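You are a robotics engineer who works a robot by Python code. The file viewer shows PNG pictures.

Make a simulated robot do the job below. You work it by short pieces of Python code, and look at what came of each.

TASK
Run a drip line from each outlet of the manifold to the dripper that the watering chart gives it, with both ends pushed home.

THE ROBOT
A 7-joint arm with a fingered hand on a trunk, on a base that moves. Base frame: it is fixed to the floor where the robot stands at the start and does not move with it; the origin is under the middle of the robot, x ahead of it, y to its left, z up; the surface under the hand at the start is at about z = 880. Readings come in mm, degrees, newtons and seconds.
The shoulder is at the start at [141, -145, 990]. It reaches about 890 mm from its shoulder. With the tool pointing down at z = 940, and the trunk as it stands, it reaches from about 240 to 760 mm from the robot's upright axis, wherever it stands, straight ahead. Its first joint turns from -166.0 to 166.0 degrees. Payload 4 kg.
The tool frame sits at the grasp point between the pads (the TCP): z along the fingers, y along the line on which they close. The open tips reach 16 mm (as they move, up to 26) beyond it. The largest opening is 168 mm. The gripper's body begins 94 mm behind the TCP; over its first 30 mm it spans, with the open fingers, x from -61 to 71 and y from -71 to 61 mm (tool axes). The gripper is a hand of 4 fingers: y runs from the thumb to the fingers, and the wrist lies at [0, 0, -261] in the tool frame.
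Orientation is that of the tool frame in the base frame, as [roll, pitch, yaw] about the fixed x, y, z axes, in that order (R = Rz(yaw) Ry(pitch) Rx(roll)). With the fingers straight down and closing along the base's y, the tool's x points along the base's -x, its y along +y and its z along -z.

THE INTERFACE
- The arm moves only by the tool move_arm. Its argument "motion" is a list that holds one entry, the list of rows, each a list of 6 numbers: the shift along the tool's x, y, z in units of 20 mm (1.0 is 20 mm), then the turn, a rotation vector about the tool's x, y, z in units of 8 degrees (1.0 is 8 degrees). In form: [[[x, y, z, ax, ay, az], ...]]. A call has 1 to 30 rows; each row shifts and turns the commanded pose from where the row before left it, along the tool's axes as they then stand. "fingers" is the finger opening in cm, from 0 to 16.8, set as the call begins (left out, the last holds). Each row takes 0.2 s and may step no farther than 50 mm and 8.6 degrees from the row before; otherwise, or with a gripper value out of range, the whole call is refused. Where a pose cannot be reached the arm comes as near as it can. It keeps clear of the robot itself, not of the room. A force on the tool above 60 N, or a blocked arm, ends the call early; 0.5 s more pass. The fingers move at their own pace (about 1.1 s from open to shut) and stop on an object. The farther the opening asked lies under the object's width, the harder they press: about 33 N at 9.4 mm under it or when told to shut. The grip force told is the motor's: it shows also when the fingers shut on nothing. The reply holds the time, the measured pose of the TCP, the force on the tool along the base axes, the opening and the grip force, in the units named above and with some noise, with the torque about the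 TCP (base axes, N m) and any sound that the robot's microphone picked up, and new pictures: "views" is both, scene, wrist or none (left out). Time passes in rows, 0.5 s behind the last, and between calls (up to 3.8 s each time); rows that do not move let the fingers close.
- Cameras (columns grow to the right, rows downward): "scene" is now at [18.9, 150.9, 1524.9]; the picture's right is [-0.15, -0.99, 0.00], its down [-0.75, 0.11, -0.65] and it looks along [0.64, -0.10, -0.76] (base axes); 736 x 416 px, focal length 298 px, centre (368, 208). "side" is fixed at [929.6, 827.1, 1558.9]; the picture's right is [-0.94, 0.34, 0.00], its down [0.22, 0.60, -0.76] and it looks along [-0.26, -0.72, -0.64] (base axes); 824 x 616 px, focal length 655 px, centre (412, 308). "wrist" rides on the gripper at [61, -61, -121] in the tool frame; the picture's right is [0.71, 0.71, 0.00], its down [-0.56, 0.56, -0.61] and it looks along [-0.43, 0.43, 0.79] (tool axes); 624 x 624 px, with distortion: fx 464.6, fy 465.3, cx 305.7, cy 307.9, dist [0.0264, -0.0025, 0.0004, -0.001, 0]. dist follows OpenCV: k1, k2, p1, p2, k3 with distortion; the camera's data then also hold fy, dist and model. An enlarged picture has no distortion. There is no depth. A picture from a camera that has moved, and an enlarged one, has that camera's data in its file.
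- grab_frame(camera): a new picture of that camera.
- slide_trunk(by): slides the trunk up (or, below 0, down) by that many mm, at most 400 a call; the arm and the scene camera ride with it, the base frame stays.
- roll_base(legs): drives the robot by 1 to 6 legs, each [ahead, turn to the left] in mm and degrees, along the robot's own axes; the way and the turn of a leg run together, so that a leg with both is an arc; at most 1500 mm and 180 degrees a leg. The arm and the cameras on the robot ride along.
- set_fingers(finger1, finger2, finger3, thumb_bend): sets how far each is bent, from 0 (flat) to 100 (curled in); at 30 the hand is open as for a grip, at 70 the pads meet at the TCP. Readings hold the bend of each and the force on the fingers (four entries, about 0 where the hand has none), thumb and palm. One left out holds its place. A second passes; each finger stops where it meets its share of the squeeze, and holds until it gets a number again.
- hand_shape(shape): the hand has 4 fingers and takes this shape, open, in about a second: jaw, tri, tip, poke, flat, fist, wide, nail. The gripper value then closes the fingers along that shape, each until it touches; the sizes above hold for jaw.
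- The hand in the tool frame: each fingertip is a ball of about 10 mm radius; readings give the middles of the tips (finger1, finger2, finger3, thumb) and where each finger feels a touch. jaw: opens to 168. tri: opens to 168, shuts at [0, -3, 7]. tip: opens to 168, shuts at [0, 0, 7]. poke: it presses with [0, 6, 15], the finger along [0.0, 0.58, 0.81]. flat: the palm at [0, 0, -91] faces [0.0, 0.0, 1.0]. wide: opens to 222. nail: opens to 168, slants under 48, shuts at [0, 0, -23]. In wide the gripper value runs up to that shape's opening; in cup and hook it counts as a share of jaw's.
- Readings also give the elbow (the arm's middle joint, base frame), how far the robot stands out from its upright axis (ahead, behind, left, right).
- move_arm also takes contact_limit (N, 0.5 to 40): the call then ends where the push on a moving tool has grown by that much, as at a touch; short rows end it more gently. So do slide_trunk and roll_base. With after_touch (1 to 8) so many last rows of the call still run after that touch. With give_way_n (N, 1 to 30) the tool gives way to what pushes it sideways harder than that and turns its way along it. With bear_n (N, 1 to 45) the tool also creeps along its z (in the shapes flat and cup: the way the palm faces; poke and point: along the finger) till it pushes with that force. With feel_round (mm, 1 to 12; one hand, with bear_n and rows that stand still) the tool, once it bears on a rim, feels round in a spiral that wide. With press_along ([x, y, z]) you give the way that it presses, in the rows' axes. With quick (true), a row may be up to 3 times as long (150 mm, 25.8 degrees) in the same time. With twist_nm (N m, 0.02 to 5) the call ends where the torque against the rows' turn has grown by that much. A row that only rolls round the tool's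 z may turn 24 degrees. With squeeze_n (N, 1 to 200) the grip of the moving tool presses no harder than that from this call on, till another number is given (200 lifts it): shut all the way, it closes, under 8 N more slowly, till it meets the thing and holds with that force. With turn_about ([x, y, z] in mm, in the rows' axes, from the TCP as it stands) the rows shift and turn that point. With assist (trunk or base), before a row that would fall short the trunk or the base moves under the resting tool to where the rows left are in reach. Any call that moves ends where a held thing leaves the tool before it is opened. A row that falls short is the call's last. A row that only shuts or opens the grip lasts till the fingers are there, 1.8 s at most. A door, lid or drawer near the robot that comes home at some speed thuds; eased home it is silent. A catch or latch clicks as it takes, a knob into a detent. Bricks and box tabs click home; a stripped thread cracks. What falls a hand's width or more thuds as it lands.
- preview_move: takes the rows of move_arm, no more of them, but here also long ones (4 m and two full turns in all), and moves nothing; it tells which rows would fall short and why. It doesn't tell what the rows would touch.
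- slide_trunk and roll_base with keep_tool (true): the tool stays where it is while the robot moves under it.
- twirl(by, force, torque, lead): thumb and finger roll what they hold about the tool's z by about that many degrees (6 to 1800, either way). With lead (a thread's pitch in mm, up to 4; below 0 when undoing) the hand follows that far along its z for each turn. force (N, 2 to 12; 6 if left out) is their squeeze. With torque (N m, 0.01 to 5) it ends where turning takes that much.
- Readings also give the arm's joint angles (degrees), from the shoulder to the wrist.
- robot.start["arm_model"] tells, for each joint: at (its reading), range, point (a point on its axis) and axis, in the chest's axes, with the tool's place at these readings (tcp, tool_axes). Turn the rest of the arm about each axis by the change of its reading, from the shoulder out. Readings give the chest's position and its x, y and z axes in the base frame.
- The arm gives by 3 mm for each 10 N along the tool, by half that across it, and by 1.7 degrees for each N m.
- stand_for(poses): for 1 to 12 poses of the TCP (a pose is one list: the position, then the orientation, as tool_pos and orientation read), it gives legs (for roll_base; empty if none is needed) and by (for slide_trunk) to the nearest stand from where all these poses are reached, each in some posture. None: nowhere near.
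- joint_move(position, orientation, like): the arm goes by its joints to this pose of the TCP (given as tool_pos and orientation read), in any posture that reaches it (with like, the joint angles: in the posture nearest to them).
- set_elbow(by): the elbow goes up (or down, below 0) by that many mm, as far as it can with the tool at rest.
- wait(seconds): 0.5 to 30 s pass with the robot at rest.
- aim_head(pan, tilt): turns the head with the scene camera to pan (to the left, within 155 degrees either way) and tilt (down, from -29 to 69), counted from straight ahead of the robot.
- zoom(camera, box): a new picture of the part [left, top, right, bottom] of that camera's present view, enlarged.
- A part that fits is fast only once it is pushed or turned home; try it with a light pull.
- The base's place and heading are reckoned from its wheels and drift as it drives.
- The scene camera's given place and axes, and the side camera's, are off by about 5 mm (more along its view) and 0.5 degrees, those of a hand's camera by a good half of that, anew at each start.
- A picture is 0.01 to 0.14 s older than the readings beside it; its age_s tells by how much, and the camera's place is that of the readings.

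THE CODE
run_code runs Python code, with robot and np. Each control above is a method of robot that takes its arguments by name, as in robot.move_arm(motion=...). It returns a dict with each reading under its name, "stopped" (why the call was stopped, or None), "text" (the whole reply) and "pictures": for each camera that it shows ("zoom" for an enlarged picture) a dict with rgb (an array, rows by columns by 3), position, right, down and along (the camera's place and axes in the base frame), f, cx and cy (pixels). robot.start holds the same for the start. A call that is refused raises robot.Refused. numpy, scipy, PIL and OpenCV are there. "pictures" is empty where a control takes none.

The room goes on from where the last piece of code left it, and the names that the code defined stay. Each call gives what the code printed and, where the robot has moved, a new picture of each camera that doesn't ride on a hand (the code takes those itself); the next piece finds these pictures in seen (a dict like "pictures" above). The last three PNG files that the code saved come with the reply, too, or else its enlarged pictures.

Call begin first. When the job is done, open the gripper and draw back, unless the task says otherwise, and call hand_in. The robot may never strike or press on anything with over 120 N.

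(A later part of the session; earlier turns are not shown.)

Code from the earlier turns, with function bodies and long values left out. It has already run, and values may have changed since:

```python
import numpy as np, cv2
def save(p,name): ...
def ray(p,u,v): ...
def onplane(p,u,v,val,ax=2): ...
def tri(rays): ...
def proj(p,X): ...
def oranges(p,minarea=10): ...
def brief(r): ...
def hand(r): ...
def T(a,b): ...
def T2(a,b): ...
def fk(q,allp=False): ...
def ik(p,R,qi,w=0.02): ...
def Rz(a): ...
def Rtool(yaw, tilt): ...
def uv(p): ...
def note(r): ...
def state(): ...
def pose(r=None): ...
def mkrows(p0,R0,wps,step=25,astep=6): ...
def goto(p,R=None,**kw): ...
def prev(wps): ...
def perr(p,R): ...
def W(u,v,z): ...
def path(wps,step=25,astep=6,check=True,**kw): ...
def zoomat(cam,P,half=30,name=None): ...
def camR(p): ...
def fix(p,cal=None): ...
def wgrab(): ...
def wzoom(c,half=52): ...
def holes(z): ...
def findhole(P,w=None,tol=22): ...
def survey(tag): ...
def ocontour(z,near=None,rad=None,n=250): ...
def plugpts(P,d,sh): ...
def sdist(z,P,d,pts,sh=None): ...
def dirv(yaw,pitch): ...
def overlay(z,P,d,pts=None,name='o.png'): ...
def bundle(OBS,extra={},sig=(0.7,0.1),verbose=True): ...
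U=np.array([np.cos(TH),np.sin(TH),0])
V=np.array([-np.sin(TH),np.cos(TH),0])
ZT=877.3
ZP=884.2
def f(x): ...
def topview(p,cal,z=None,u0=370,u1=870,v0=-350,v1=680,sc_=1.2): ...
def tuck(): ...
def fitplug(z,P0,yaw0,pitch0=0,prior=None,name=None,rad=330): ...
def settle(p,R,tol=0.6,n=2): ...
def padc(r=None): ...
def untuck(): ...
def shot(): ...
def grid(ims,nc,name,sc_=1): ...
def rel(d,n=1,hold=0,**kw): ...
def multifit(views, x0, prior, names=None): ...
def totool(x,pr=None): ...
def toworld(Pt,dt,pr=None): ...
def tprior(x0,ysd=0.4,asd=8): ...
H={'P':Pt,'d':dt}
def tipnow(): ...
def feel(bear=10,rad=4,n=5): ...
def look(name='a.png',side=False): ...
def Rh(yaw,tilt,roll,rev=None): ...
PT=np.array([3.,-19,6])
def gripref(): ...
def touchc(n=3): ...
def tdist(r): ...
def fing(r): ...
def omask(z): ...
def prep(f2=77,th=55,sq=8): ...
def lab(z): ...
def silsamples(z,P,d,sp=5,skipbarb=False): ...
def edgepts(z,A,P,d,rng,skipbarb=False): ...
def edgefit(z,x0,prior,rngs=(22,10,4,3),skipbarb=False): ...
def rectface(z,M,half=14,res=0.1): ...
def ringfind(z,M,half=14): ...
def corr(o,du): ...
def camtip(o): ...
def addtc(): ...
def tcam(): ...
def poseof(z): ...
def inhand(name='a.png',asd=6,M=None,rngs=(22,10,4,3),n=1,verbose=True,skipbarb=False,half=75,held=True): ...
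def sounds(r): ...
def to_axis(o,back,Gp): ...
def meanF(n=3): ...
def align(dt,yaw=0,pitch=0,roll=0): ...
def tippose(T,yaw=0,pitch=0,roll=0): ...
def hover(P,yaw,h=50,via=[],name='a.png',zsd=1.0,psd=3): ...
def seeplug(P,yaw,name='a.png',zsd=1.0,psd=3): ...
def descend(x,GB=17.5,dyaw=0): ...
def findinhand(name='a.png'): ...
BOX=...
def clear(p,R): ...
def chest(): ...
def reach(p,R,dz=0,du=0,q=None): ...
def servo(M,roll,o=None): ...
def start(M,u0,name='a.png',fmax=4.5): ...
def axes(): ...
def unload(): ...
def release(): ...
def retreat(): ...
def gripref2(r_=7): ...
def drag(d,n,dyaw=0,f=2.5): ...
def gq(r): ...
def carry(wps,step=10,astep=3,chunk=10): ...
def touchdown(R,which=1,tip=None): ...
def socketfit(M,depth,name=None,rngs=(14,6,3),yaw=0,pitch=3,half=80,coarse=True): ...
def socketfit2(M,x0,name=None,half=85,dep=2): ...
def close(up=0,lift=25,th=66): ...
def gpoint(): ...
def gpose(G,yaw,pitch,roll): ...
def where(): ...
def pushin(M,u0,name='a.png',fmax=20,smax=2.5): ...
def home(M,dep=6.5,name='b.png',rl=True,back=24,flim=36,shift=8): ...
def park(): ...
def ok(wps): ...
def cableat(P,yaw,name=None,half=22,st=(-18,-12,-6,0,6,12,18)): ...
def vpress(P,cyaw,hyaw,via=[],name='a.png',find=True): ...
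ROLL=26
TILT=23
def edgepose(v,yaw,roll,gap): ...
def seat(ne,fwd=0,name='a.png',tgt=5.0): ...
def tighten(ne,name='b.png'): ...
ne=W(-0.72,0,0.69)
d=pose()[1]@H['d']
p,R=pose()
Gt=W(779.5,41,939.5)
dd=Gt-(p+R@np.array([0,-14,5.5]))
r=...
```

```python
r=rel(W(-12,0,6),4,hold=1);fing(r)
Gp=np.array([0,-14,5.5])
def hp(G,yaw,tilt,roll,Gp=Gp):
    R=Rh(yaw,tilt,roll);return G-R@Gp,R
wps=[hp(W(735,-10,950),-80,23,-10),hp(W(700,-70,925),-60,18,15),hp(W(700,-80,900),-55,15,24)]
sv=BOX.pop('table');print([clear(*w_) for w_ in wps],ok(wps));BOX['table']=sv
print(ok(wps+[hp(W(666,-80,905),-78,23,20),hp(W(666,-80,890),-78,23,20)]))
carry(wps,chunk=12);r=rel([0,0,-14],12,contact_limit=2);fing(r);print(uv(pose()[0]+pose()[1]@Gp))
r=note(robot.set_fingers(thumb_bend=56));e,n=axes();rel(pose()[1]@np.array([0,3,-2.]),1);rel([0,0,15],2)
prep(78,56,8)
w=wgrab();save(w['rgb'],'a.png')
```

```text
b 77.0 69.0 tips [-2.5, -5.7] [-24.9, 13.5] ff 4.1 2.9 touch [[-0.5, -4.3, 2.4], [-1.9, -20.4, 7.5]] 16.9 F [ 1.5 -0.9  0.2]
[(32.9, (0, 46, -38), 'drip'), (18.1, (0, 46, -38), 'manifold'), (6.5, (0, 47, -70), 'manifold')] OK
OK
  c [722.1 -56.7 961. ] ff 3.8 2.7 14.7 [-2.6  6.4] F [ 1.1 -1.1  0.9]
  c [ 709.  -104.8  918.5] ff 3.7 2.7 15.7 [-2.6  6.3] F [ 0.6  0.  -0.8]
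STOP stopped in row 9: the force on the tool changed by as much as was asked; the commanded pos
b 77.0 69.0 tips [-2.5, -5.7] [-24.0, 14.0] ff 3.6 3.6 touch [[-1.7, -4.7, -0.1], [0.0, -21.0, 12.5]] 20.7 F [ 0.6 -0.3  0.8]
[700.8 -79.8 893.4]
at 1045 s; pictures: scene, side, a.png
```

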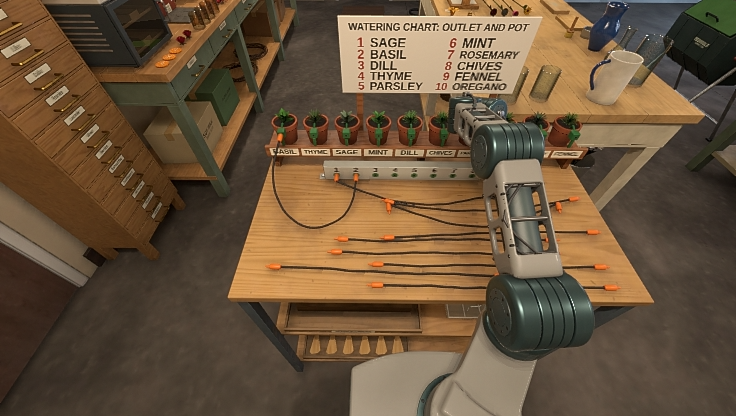

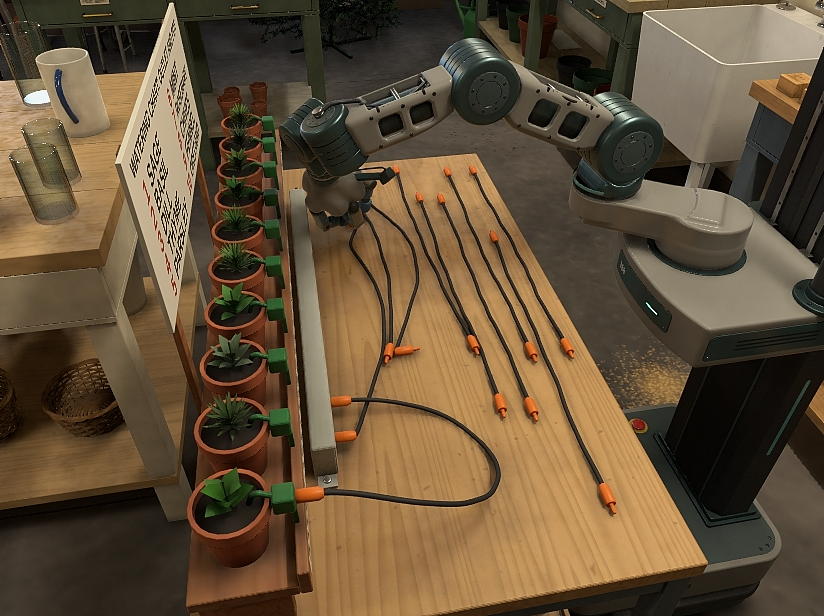

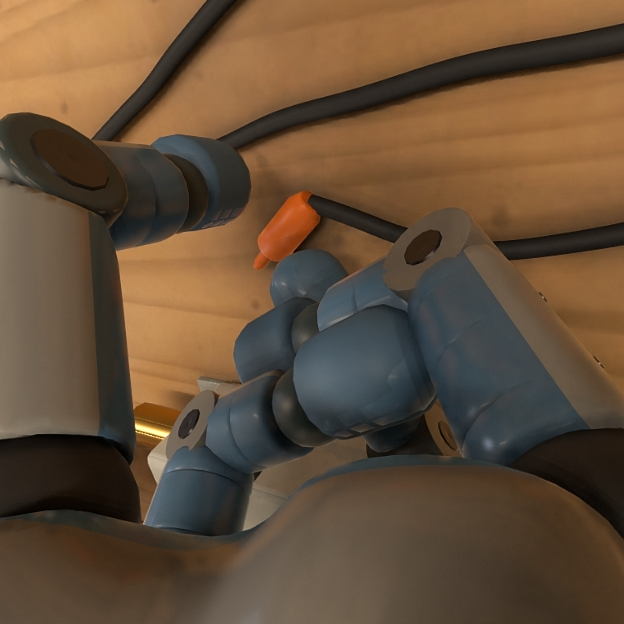

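```python
x=hover(W(703,-85,ZP),-50)
def wtop(P,half=70,name='b.png',sc_=4,z=None):
    w=fix(wgrab());q=uv(P);z=z or ZT+3
    uu,vv=np.meshgrid(np.arange(q[0]+half,q[0]-half,-1/sc_),np.arange(q[1]+half,q[1]-half,-1/sc_),indexing='ij')
    X=uu[...,None]*U+vv[...,None]*V+np.array([0,0,z]);px=proj(w,X.reshape(-1,3)).reshape(*uu.shape,2).astype(np.float32)
    im=cv2.remap(w['rgb'],px[...,0],px[...,1],cv2.INTER_CUBIC)
    for u in range(int(np.ceil((q[0]-half)/20)*20),int(q[0]+half),20):
        y=int((q[0]+half-u)*sc_);cv2.putText(im,str(u),(2,y+4),0,0.4,(255,255,255),1)
        for v in range(int(np.ceil((q[1]-half)/20)*20),int(q[1]+half),20):
            xx=int((q[1]+half-v)*sc_);cv2.drawMarker(im,(xx,y),(255,255,255),cv2.MARKER_CROSS,5,1);cv2.putText(im,str(v),(xx-12,im.shape[0]-4),0,0.4,(255,255,255),1)
    save(im,name)
wtop(W(685,-65,0))
C,cy=cableat(W(668,-70,ZT+3),-80,None,half=14,st=(-30,-24,-18,-12,-6,0,6))
```

```text
plug [712.5 -98.  884.2] [-49.8   0.3] q 0.83 146 146 j [39.4, -49.5, 52.6, 65.9, 67.9, 55.9, -84.2]
cable [667.  -70.2 880.3] -86.4 7 [-0.1  0.1  0.3 -0.1 -0.4  0.   0.2]
at 1047 s; pictures: scene, side, a.png, b.png
```

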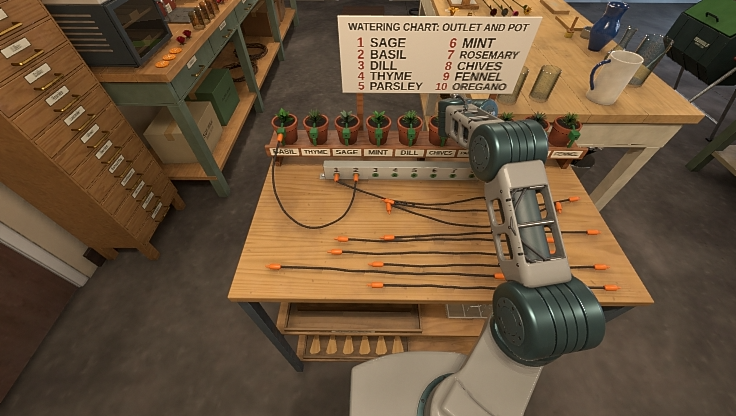

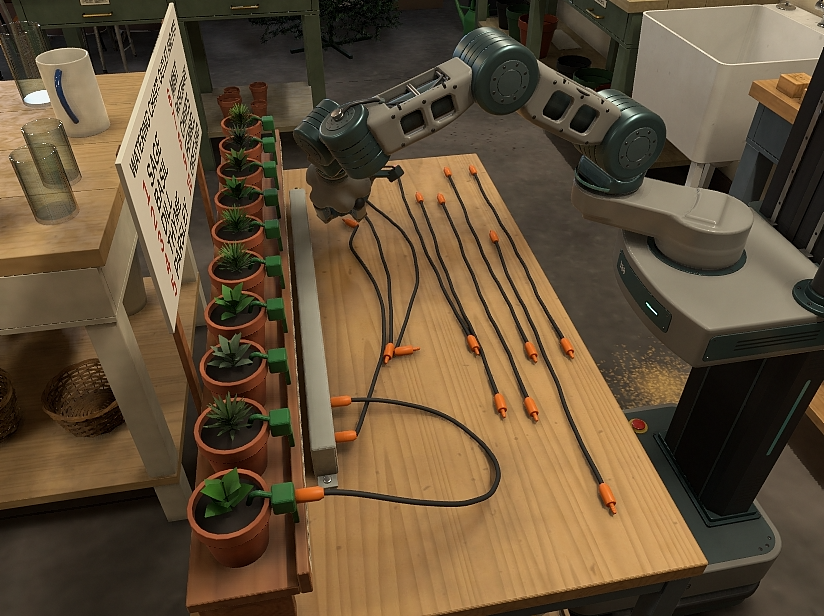

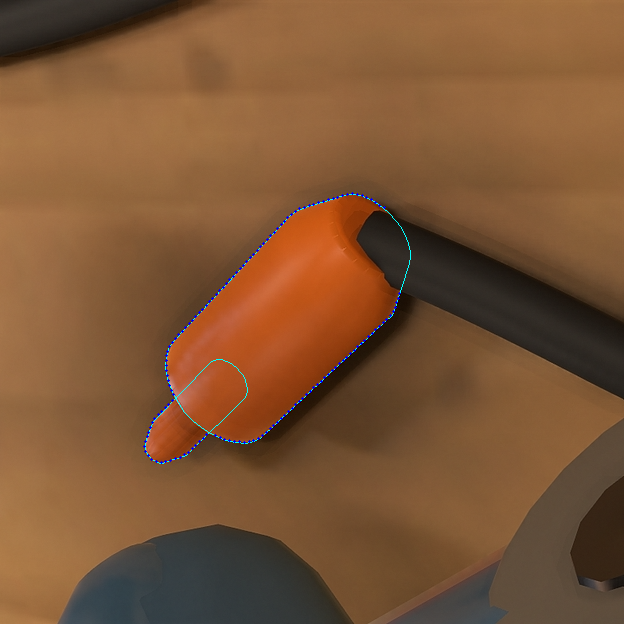

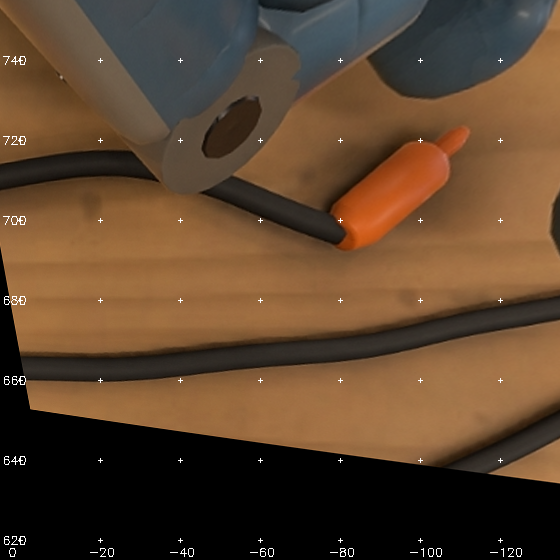

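```python
e=descend(x,GB=16,dyaw=8);r=close(lift=0);rel(W(0,0,10),2)
o=findinhand();where()
wps=[gpose(C+[0,0,20],cy+5,0,21)];print(ok(wps),ok(wps+[gpose(C+[0,0,8],cy+5,0,21)]))
carry(wps,step=8,astep=4);state();o=inhand('b.png');where()
C,cy=cableat(C,cy,'c.png',half=12,st=(-50,-44,-38,-32,-26,-20))
```

```text
STOP stopped in row 12: the force on the tool changed by as much as was asked; the commanded po
err [-0.9  0.4  5. ] [0.0, 0.1, 0.1, 0.0, 0.0, 0.1]
b 77.0 56.0 tips [-4.0, -4.9] [-38.7, 6.8] ff 0.1 0.0 touch [None, None] None F [-0.5  0.3  0.6]
b 77.0 64.0 tips [-4.0, -4.9] [-28.2, 10.0] ff 2.9 8.1 touch [[-0.9, -7.3, -1.8], [4.5, -27.0, 17.3]] 28.0 F [-2.3 -0.3  6.2]
b 77.0 64.0 tips [-3.0, -4.6] [-26.2, 8.4] ff 6.3 5.9 touch [[-1.4, -6.8, 2.6], [0.3, -18.7, 7.9]] 13.1 F [-0.  -0.5 -0.7]
gq [-3.8  7.2]
inhand tip [-23.7 -10.1  19.6] yaw,pitch [-47.5   3.9] GB 15.4 G-c [1.8 1.4 4.7] n 91 91
  f2 [713.2 -73.8 907. ] th [696.4 -93.6 905.7] G [707.  -86.8 897.4] [  0.  -11.4  11.1]
OK OK
  c [670.1 -95.4 899. ] ff 5.9 5.7 14.7 [-2.3  8.3] F [-0.6 -1.   0. ]
inhand tip [-23.8 -10.1  19.5] yaw,pitch [-81.   -0.1] GB 15.0 G-c [1.5 0.7 4.1] n 78 78
  f2 [678.4 -63.9 909.9] th [653.5 -70.9 907.1] G [666.4 -70.4 899.2] [  0.  -11.4  11.1]
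cable [667.4 -70.2 880.3] -84.1 6 [ 0.4 -0.1 -0.4 -0.1  0.1  0.1]
at 1060 s; pictures: scene, side, a.png, b.png, c.png
```

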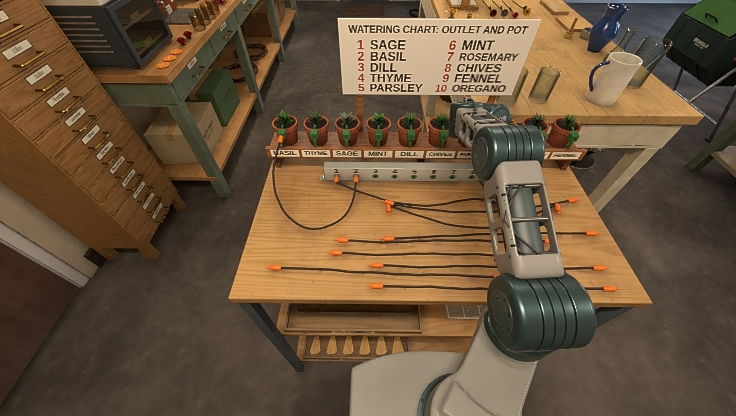

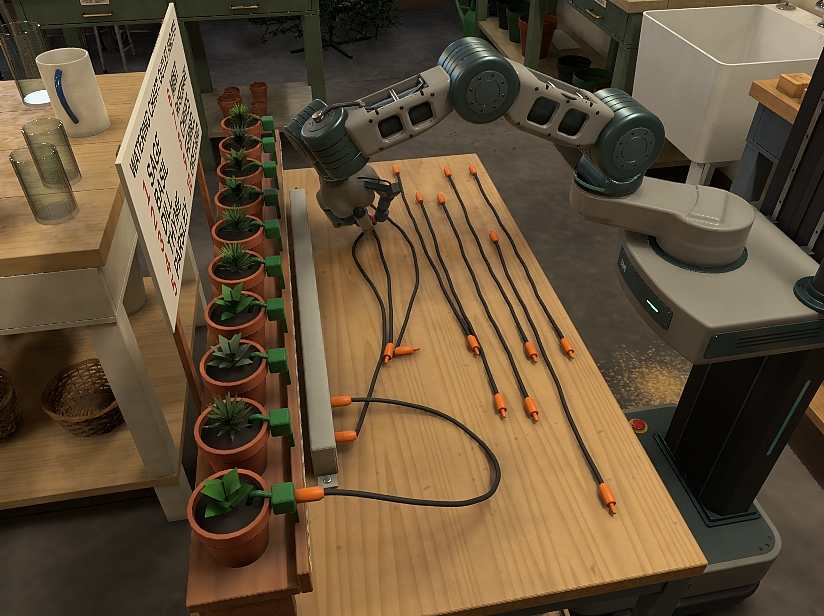

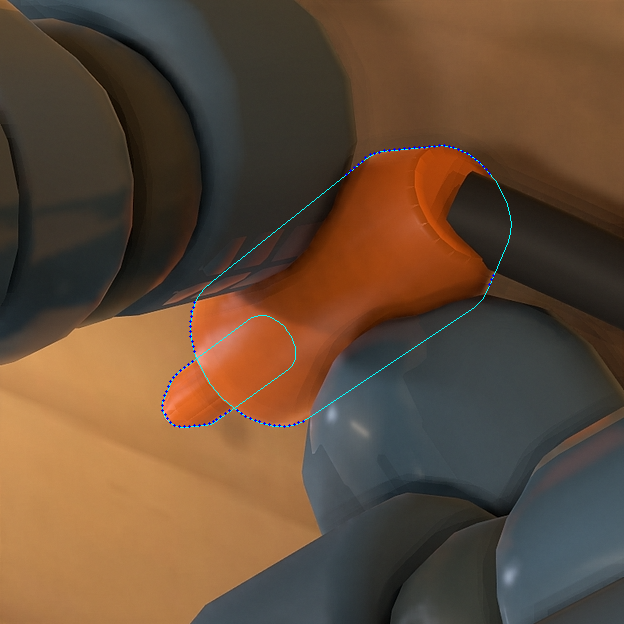

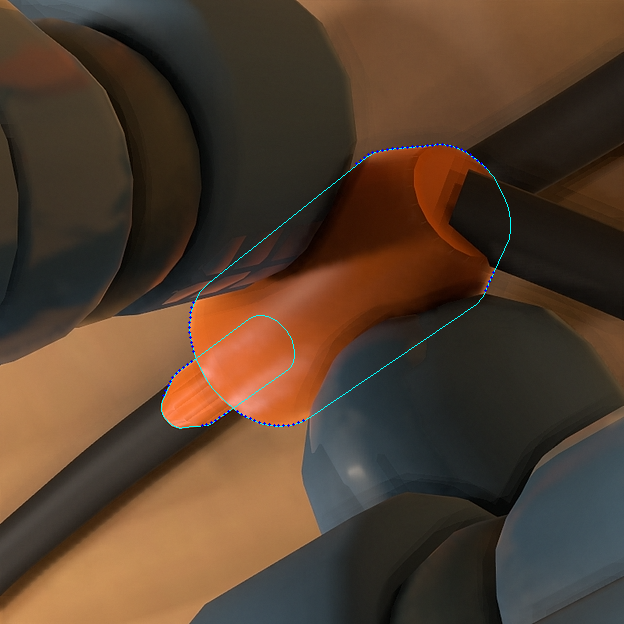

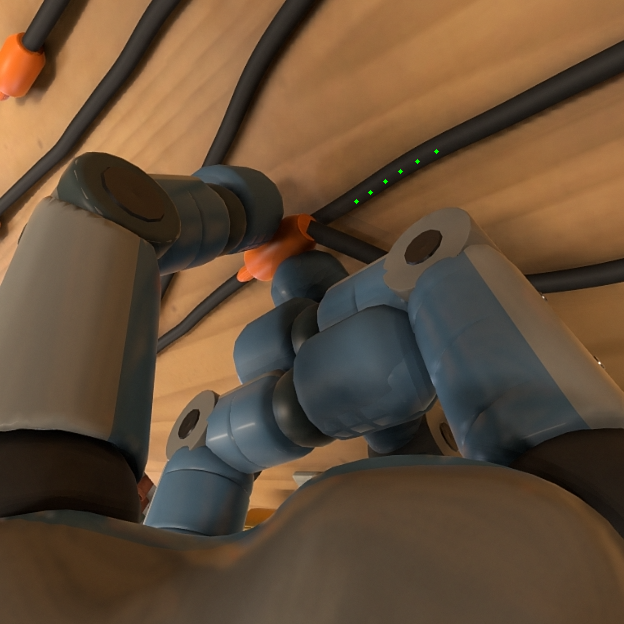

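```python
r=rel(W(0.7,0,-13),13,contact_limit=2.2);r=state();fing(r);where()
r=note(robot.set_fingers(thumb_bend=62.5));fing(r)
for i in range(6):
    r=rel(W(-0.1,0,-1.4),1,hold=2);fing(r)
    if r['contact_force'][2]>7: break
o=findinhand('a.png');where()
```

```text
STOP stopped in row 13: the force on the tool changed by as much as was asked; the commanded po
b 77.0 64.0 tips [-3.5, -4.3] [-26.2, 8.4] ff 6.1 5.8 touch [[-0.3, -6.2, 3.2], [0.1, -19.2, 7.6]] 13.7 F [ 0.3 -0.7 -0.2]
  f2 [678.7 -64.  900.2] th [653.9 -71.1 897.4] G [666.7 -70.5 889.5] [  0.  -11.4  11.1]
b 77.0 62.0 tips [-1.8, -4.4] [-28.6, 6.9] ff 0.1 0.5 touch [None, [0.6, -18.8, 7.7]] None F [-0.5 -0.7 -0.4]
b 76.0 62.0 tips [-1.8, -4.4] [-27.0, 7.9] ff 0.1 0.0 touch [None, None] None F [-0.  -0.3 -0.2]
b 77.0 62.0 tips [-1.8, -4.4] [-27.7, 6.2] ff 0.1 0.1 touch [None, None] None F [ 0.5 -0.9  0. ]
b 77.0 62.0 tips [-3.8, -3.5] [-27.0, 7.7] ff 0.0 0.2 touch [None, None] None F [-0.6 -0.7  0.4]
b 77.0 62.0 tips [-3.8, -3.5] [-26.8, 8.0] ff 1.3 1.0 touch [[-4.9, -6.4, 3.0], [-0.8, -19.1, 7.4]] 14.1 F [-0.3  0.   3.5]
b 77.0 62.0 tips [-3.8, -3.5] [-26.8, 8.0] ff 1.8 1.6 touch [[-3.7, -5.7, 4.1], [-1.5, -18.7, 8.1]] 13.8 F [-0.4 -1.6  6.9]
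b 77.0 62.0 tips [-3.8, -3.5] [-26.3, 7.3] ff 2.5 2.2 touch [[-4.1, -6.0, 4.5], [-2.2, -19.1, 8.6]] 13.9 F [-0.2 -1.4  8.6]
inhand tip [-33.8  -9.3  10.9] yaw,pitch [-72.5  15.5] GB 19.2 G-c [0.2 0.6 3.6] n 122 121
  f2 [677.3 -64.2 891.9] th [653.3 -70.9 890.8] G [665.6 -70.7 883.6] [  0.  -12.2   9.8]
at 1070 s; pictures: scene, side, a.png
```

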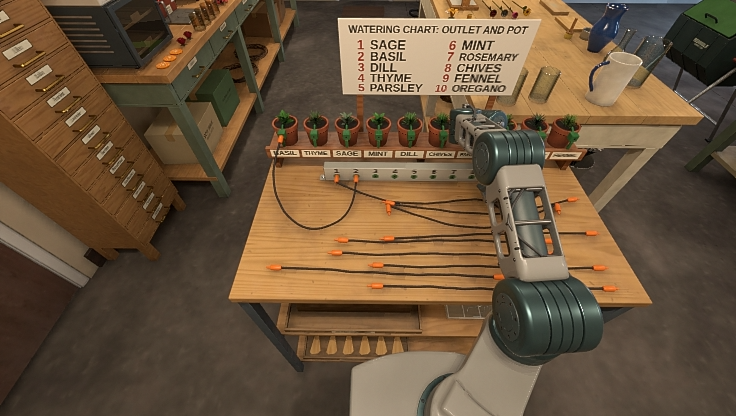

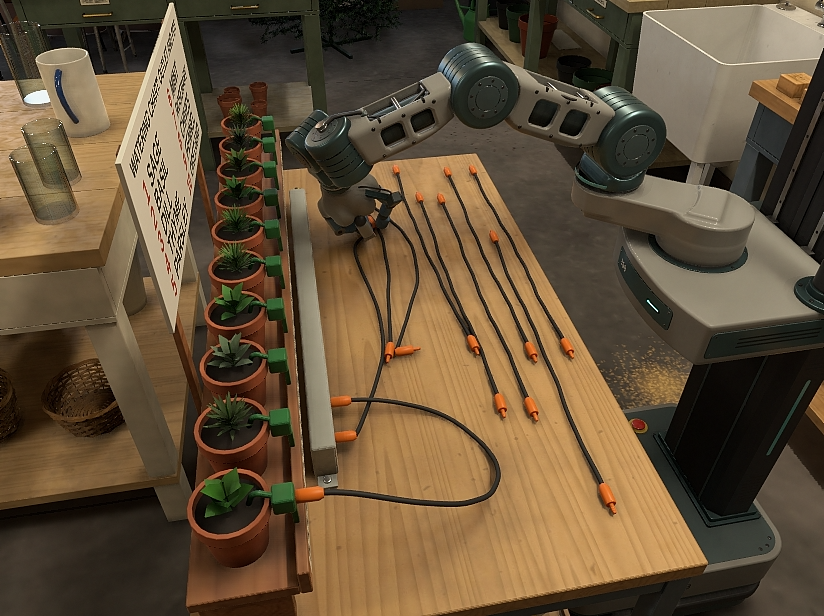

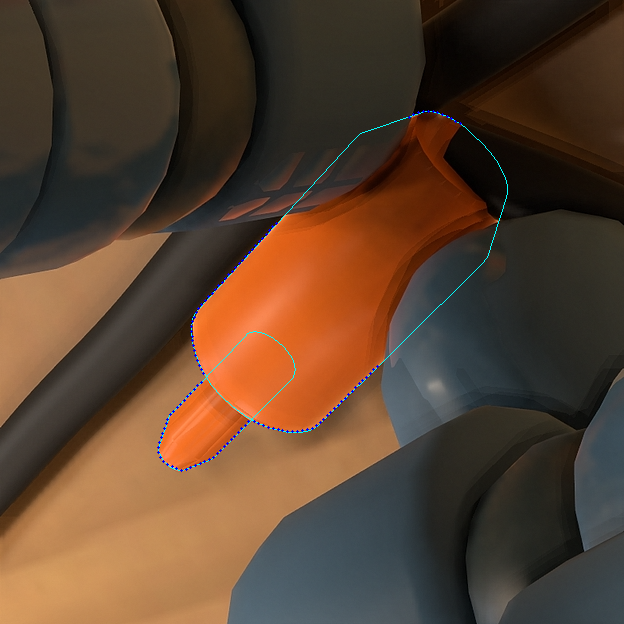

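```python
r=rel([0,0,2.0],2,hold=1);fing(r)
r=note(robot.set_fingers(thumb_bend=66));fing(r);r=state();fing(r)
r=rel(W(1,0,2),1,hold=1);fing(r)
r=rel(W(30,0,0),6,hold=1);fing(r)
w=wgrab();save(w['rgb'],'a.png')
```

```text
b 77.0 62.0 tips [-3.8, -3.5] [-26.4, 7.4] ff 1.1 1.3 touch [[-3.3, -6.3, 3.0], [-2.3, -18.7, 7.5]] 13.2 F [-0.8 -2.   4.3]
b 76.0 65.0 tips [-2.7, -3.8] [-25.1, 8.7] ff 1.1 1.9 touch [[-5.1, -3.9, 6.8], [-2.5, -16.9, 10.5]] 13.8 F [-0.9 -1.7  7.5]
b 76.0 65.0 tips [-2.7, -3.8] [-25.1, 8.7] ff 1.2 1.8 touch [[-4.5, -4.6, 7.3], [-2.0, -17.4, 10.1]] 13.3 F [-1.1 -1.2  7.5]
b 76.0 65.0 tips [-0.9, -3.0] [-22.8, 8.7] ff 3.4 3.6 touch [[-5.0, -4.7, 7.2], [-2.0, -16.7, 10.8]] 12.9 F [-2.7  0.6  4.5]
b 75.0 65.0 tips [0.8, -1.9] [-22.1, 8.7] ff 11.4 3.3 touch [[-0.7, 56.8, -74.5], [-1.9, -15.4, 9.6]] 110.8 F [-8.9  1.1  1.8]
at 1075 s; pictures: scene, side, a.png
```

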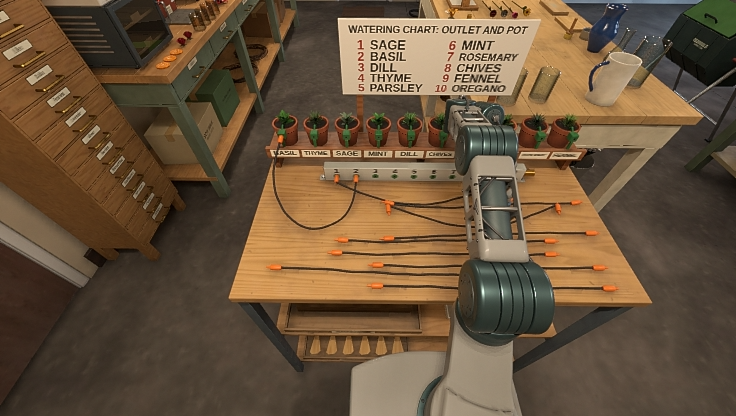

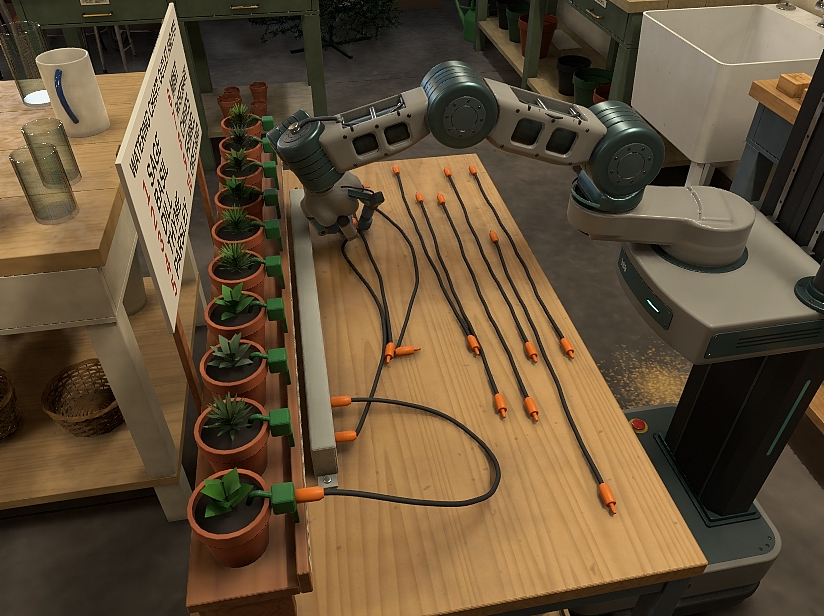

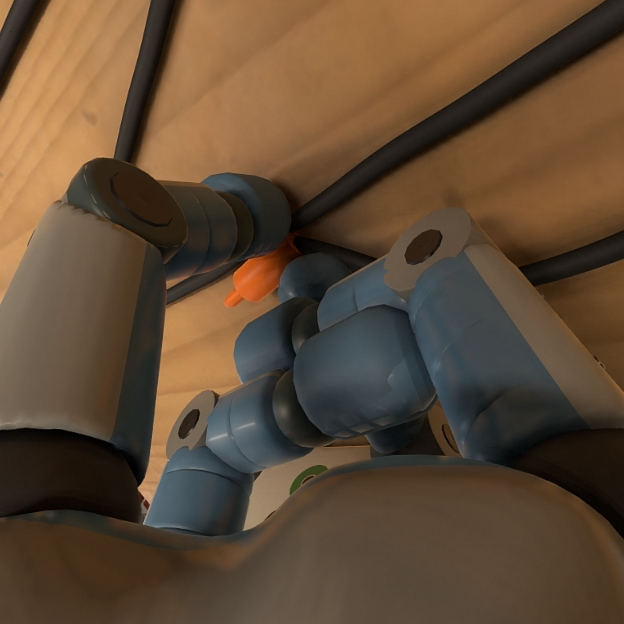

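```python
r=rel(W(-10,0,0.5),3,hold=1);fing(r)
r=note(robot.set_fingers(thumb_bend=56));fing(r)
rel(W(-4,0,20),3);rel(W(-10,0,25),2);prep(78,56,8)
p,R=pose();goto(W(690,-80,ZP+50)-Rh(-55,23,22)@PT,Rh(-55,23,22));state()
wtop(W(685,-70,0),name='a.png');w=wgrab();save(w['rgb'],'b.png')
```

```text
b 74.0 67.0 tips [3.5, -1.5] [-16.9, 7.1] ff 5.5 2.9 touch [[-5.1, 0.4, 9.2], [-2.8, -11.2, 9.2]] 11.8 F [ 1.6 -1.6  5.2]
b 75.0 59.0 tips [1.9, -1.0] [-29.3, 5.8] ff 0.4 0.0 touch [[-2.9, -4.0, 3.5], None] None F [ 1.5 -0.3  1.5]
at 1085 s; pictures: scene, side, a.png, b.png
```

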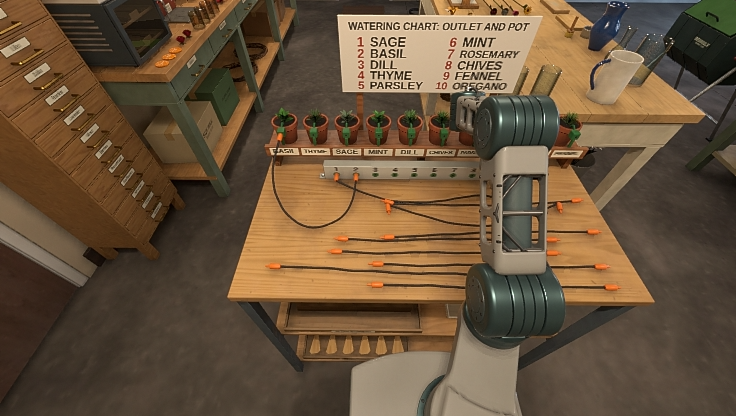

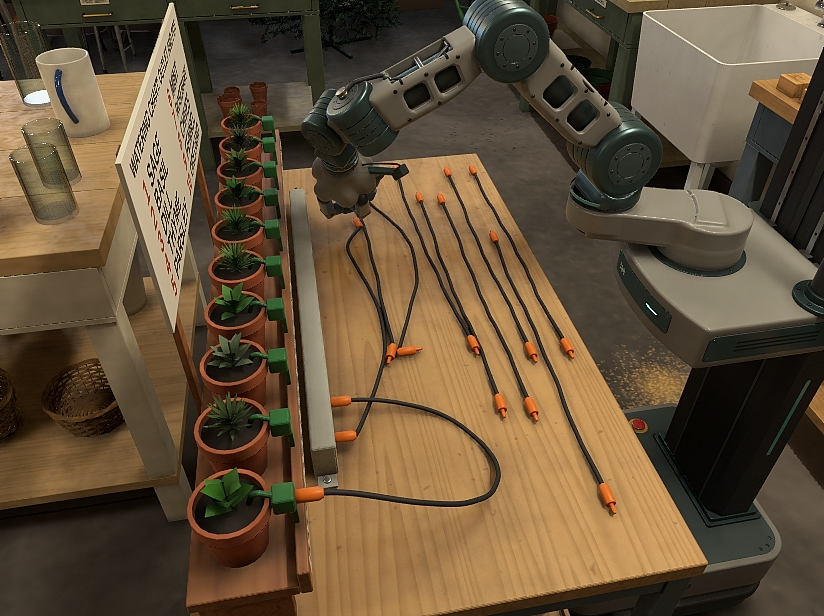

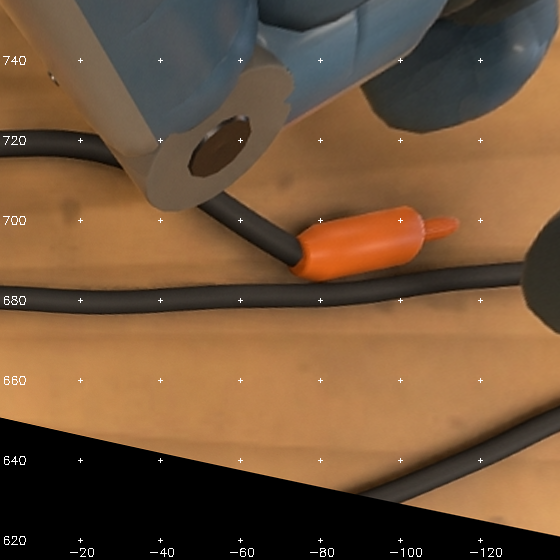

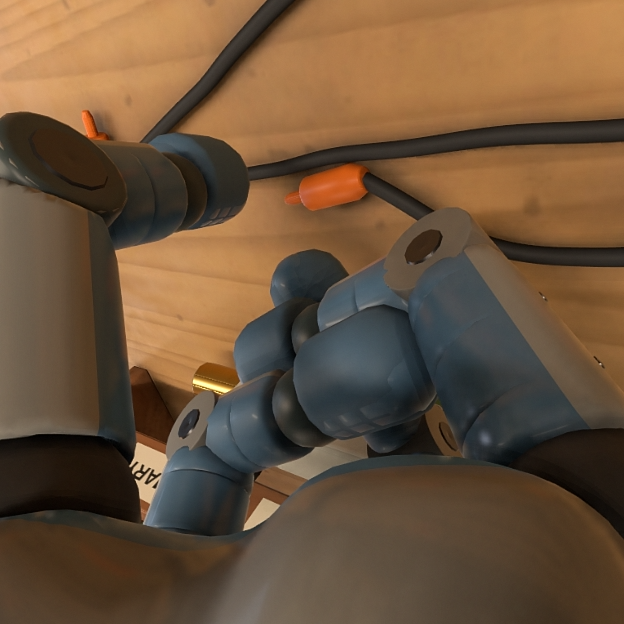

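```python
prep(77,56,8)
P=vpress(W(680,-35,ZT+3),90,85,via=[(W(640,-60,1020),Rh(20,TILT,20))])
r=drag(W(-42,-3,0),9,0,f=2.5);rel([0,0,35],3)
P=vpress(W(707,-47,ZT+3),62,72,name='b.png')
r=drag(W(-27,0,0),6,0,f=2.5);rel([0,0,35],3);prep(78,56,8)
x=hover(W(682,-85,ZP),-50,via=[(W(640,-60,1020),Rh(20,TILT,20))]);wtop(W(675,-70,0),name='b.png')
```

```text
cable [681.3 -35.  880.3] 90.7 7 [-0.2 -0.   0.1  0.1  0.3  0.2 -0.4]
STOP stopped in row 7: the force on the tool changed by as much as was asked; the commanded pos
vpress [-0.4 -0.8  4. ]
b 76.0 69.0 tips [-2.6, -3.3] [-13.1, 7.6] ff 0.0 0.0 touch [None, None] None F [0.5 1.4 1.5]
None
b 76.0 69.0 tips [-2.6, -3.3] [-14.9, 8.1] ff 0.0 0.0 touch [None, None] None F [1.5 0.1 2.6]
[628.5 -33.7 892.8] [116.6, -93.9, 41.0, 90.9, -30.5, 20.0, -173.6]
cable [708.8 -48.  880.3] 55.0 7 [ 0.1  0.6  0.3 -1.  -0.7  0.   0.8]
STOP stopped in row 7: the force on the tool changed by as much as was asked; the commanded pos
vpress [-0.3  0.8  4.4]
b 76.0 69.0 tips [-2.0, -3.1] [-13.1, 8.5] ff 0.0 0.0 touch [None, None] None F [0.5 0.1 1.6]
None
b 76.0 69.0 tips [-2.0, -3.1] [-15.2, 7.9] ff 0.0 0.1 touch [None, None] None F [1.6 0.4 2.9]
[671.4 -42.5 893.7] [113.1, -97.1, 43.5, 88.1, -19.0, 15.0, -161.2]
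plug [662.6 -99.8 885.5] [-93.2   1. ] q 0.83 145 146 j [50.6, -63.9, 54.0, 62.9, 71.8, 57.6, -85.9]
at 1121 s; pictures: scene, side, a.png, b.png
```

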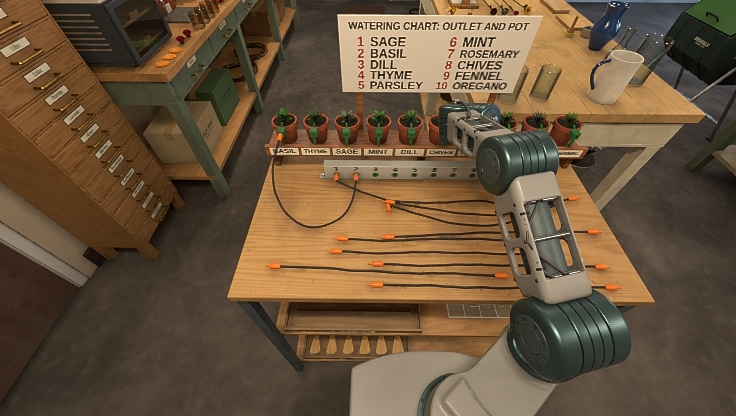

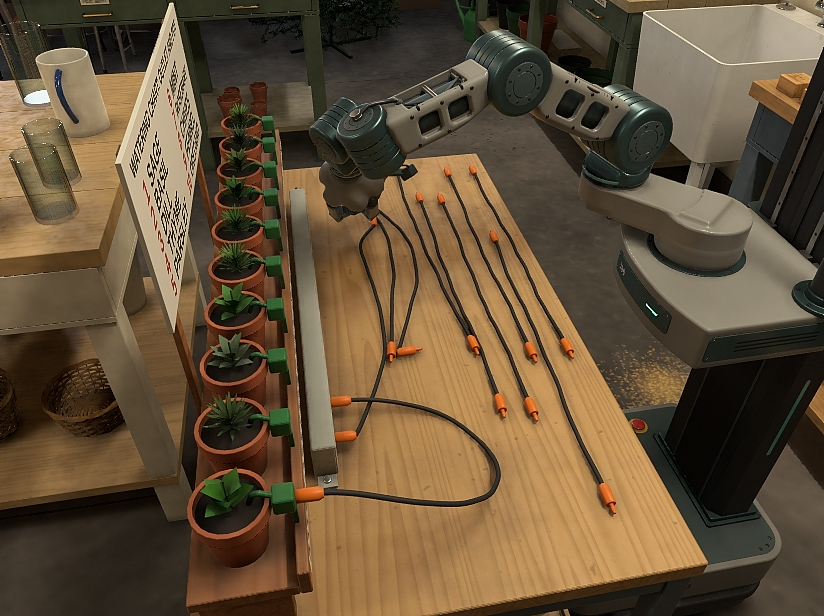

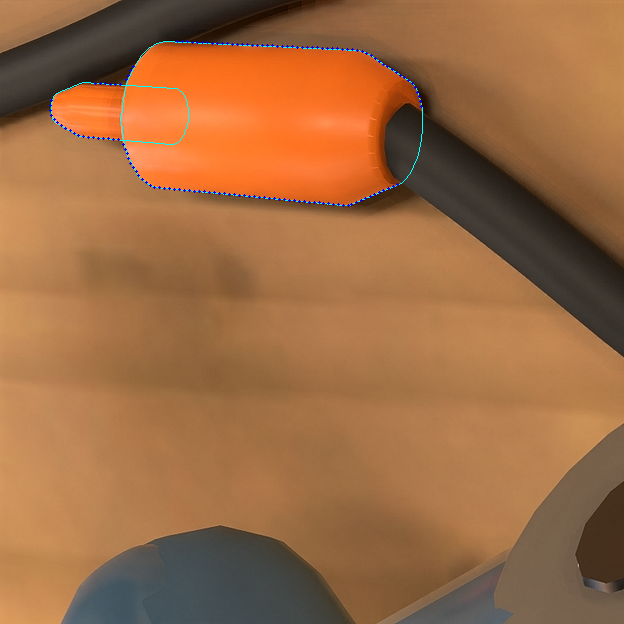

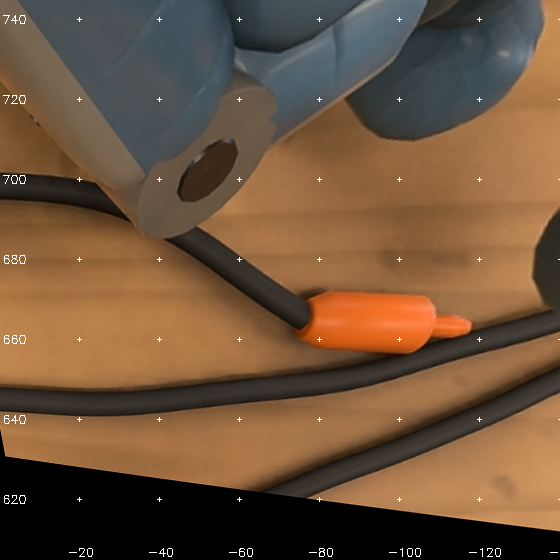

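```python
PV=np.array([5,-4.5,13.])
def vplug(x,hyaw,GB=13,roll=26):
    R=Rh(hyaw,23,roll);G=x[:3]-GB*dirv(x[3],0);G[2]=ZP
    note(robot.set_fingers(thumb_bend=68));wps=[(G-R@PV+[0,0,30],R),(G-R@PV+[0,0,8],R)]
    sv=BOX.pop('table');c=clear(G-R@PV,R);BOX['table']=sv;print(c)
    if c[0]<4: raise RuntimeError('tight')
    path(wps);state();settle(*wps[-1],tol=1.5,n=1)
    r=rel([0,0,-14],12,contact_limit=2.5);print('vplug',uv(pose()[0]-(G-R@PV)));r=state();fing(r)
def drag(d,n,dyaw=0,f=2.5,c_=np.array([3,-6,12.])):
    p,R=pose();c=p+R@c_;R1=Rz(dyaw)@R;p1=c+d-R1@c_
    sv=BOX.pop('table');cl=clear(p1,R1);BOX['table']=sv
    if cl[0]<4: raise RuntimeError('tight '+str(cl))
    rows=mkrows(p,R,[(p1,R1)],np.linalg.norm(p1-p)/n+0.3,3)
    t=robot.preview_move(motion=[rows])['text']
    if 'would fall short' in t: raise RuntimeError(t)
    dn=[float(a) for a in R.T@np.array([0,0,-1.])]
    r=note(robot.move_arm(motion=[rows],bear_n=f,press_along=dn));print(r['stopped']);fing(r);print(uv(pose()[0]),r['joint angles']);return r
vplug(x,-74)
r=drag(W(16,0,0),5,14);r=drag(W(20,0,0),6,22)
w=wgrab();save(w['rgb'],'a.png')
```

```text
(27.8, (0, 43, -112), 'manifold')
STOP stopped in row 7: the force on the tool changed by as much as was asked; the commanded pos
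vplug [0.9 0.8 4.1]
b 77.0 68.0 tips [-3.3, -4.4] [-14.5, 6.9] ff 0.0 0.0 touch [None, None] None F [-1.1 -0.1  1.9]
None
b 77.0 68.0 tips [-3.3, -4.4] [-14.5, 6.9] ff 0.0 8.7 touch [None, [1.4, -12.0, 12.2]] None F [-2.3 -0.1  4.7]
[687.3 -82.3 900.7] [33.3, -38.8, 50.5, 77.1, 59.6, 54.3, -68.1]
None
b 77.0 68.0 tips [-3.3, -4.4] [-14.1, 6.8] ff 0.0 0.1 touch [None, None] None F [-1.1  1.   1.5]
[705.1 -79.7 900.7] [40.5, -49.0, 42.4, 90.4, 47.8, 41.4, -72.6]
at 1131 s; pictures: scene, side, a.png
```

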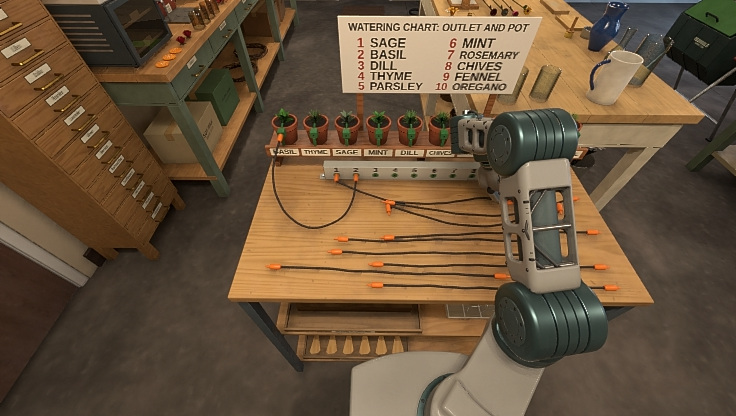

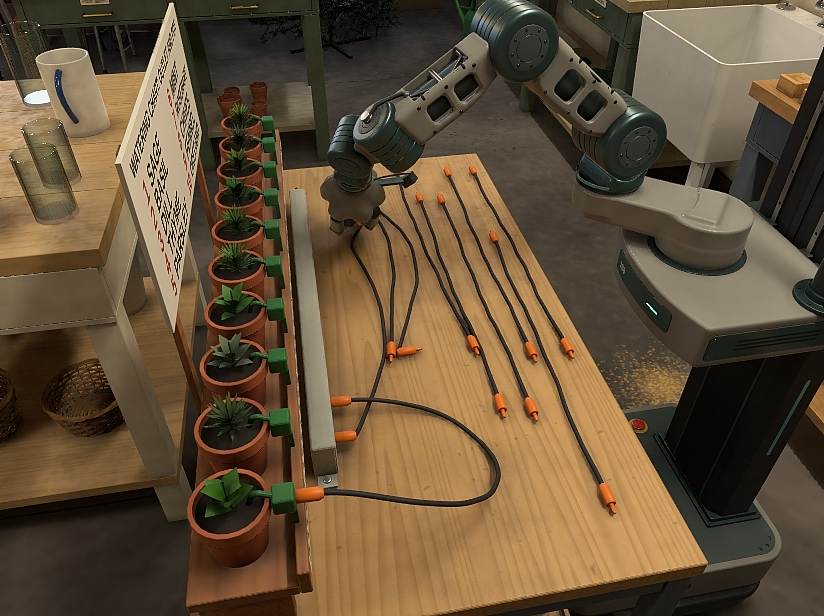

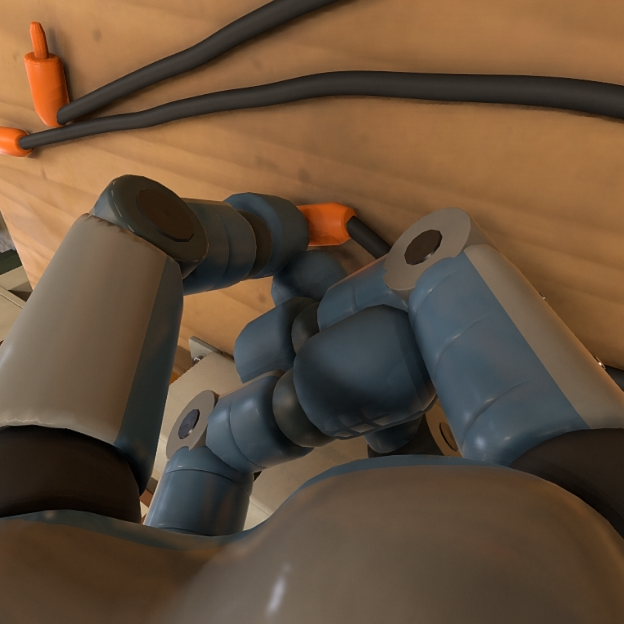

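```python
rel([0,0,30],3);prep(78,56,8)
x=hover(W(695,-86,ZP),-55)
for dy in (10,15,20,25,30):
    Rg=Rh(x[3]+dy,TILT,ROLL);G=x[:3]-16*dirv(x[3],x[4]);p_=G-Rg@gripref()+[0,0,4]
    sv=BOX.pop('table');print(dy,clear(p_,Rg),ok([(p_,Rg)])[:40]);BOX['table']=sv
```

```text
plug [ 697.5 -100.3  885.1] [-68.8   0.5] q 0.91 147 147 j [28.8, -35.2, 47.8, 74.8, 63.0, 54.1, -77.1]
10 (6.6, (0, 43, -112), 'manifold') OK
15 (11.5, (0, 43, -112), 'manifold') OK
20 (17.7, (0, 43, -112), 'manifold') OK
25 (24.7, (0, 43, -112), 'manifold') OK
30 (32.0, (0, 47, -70), 'manifold') OK
at 1136 s; pictures: scene, side, a.png
```

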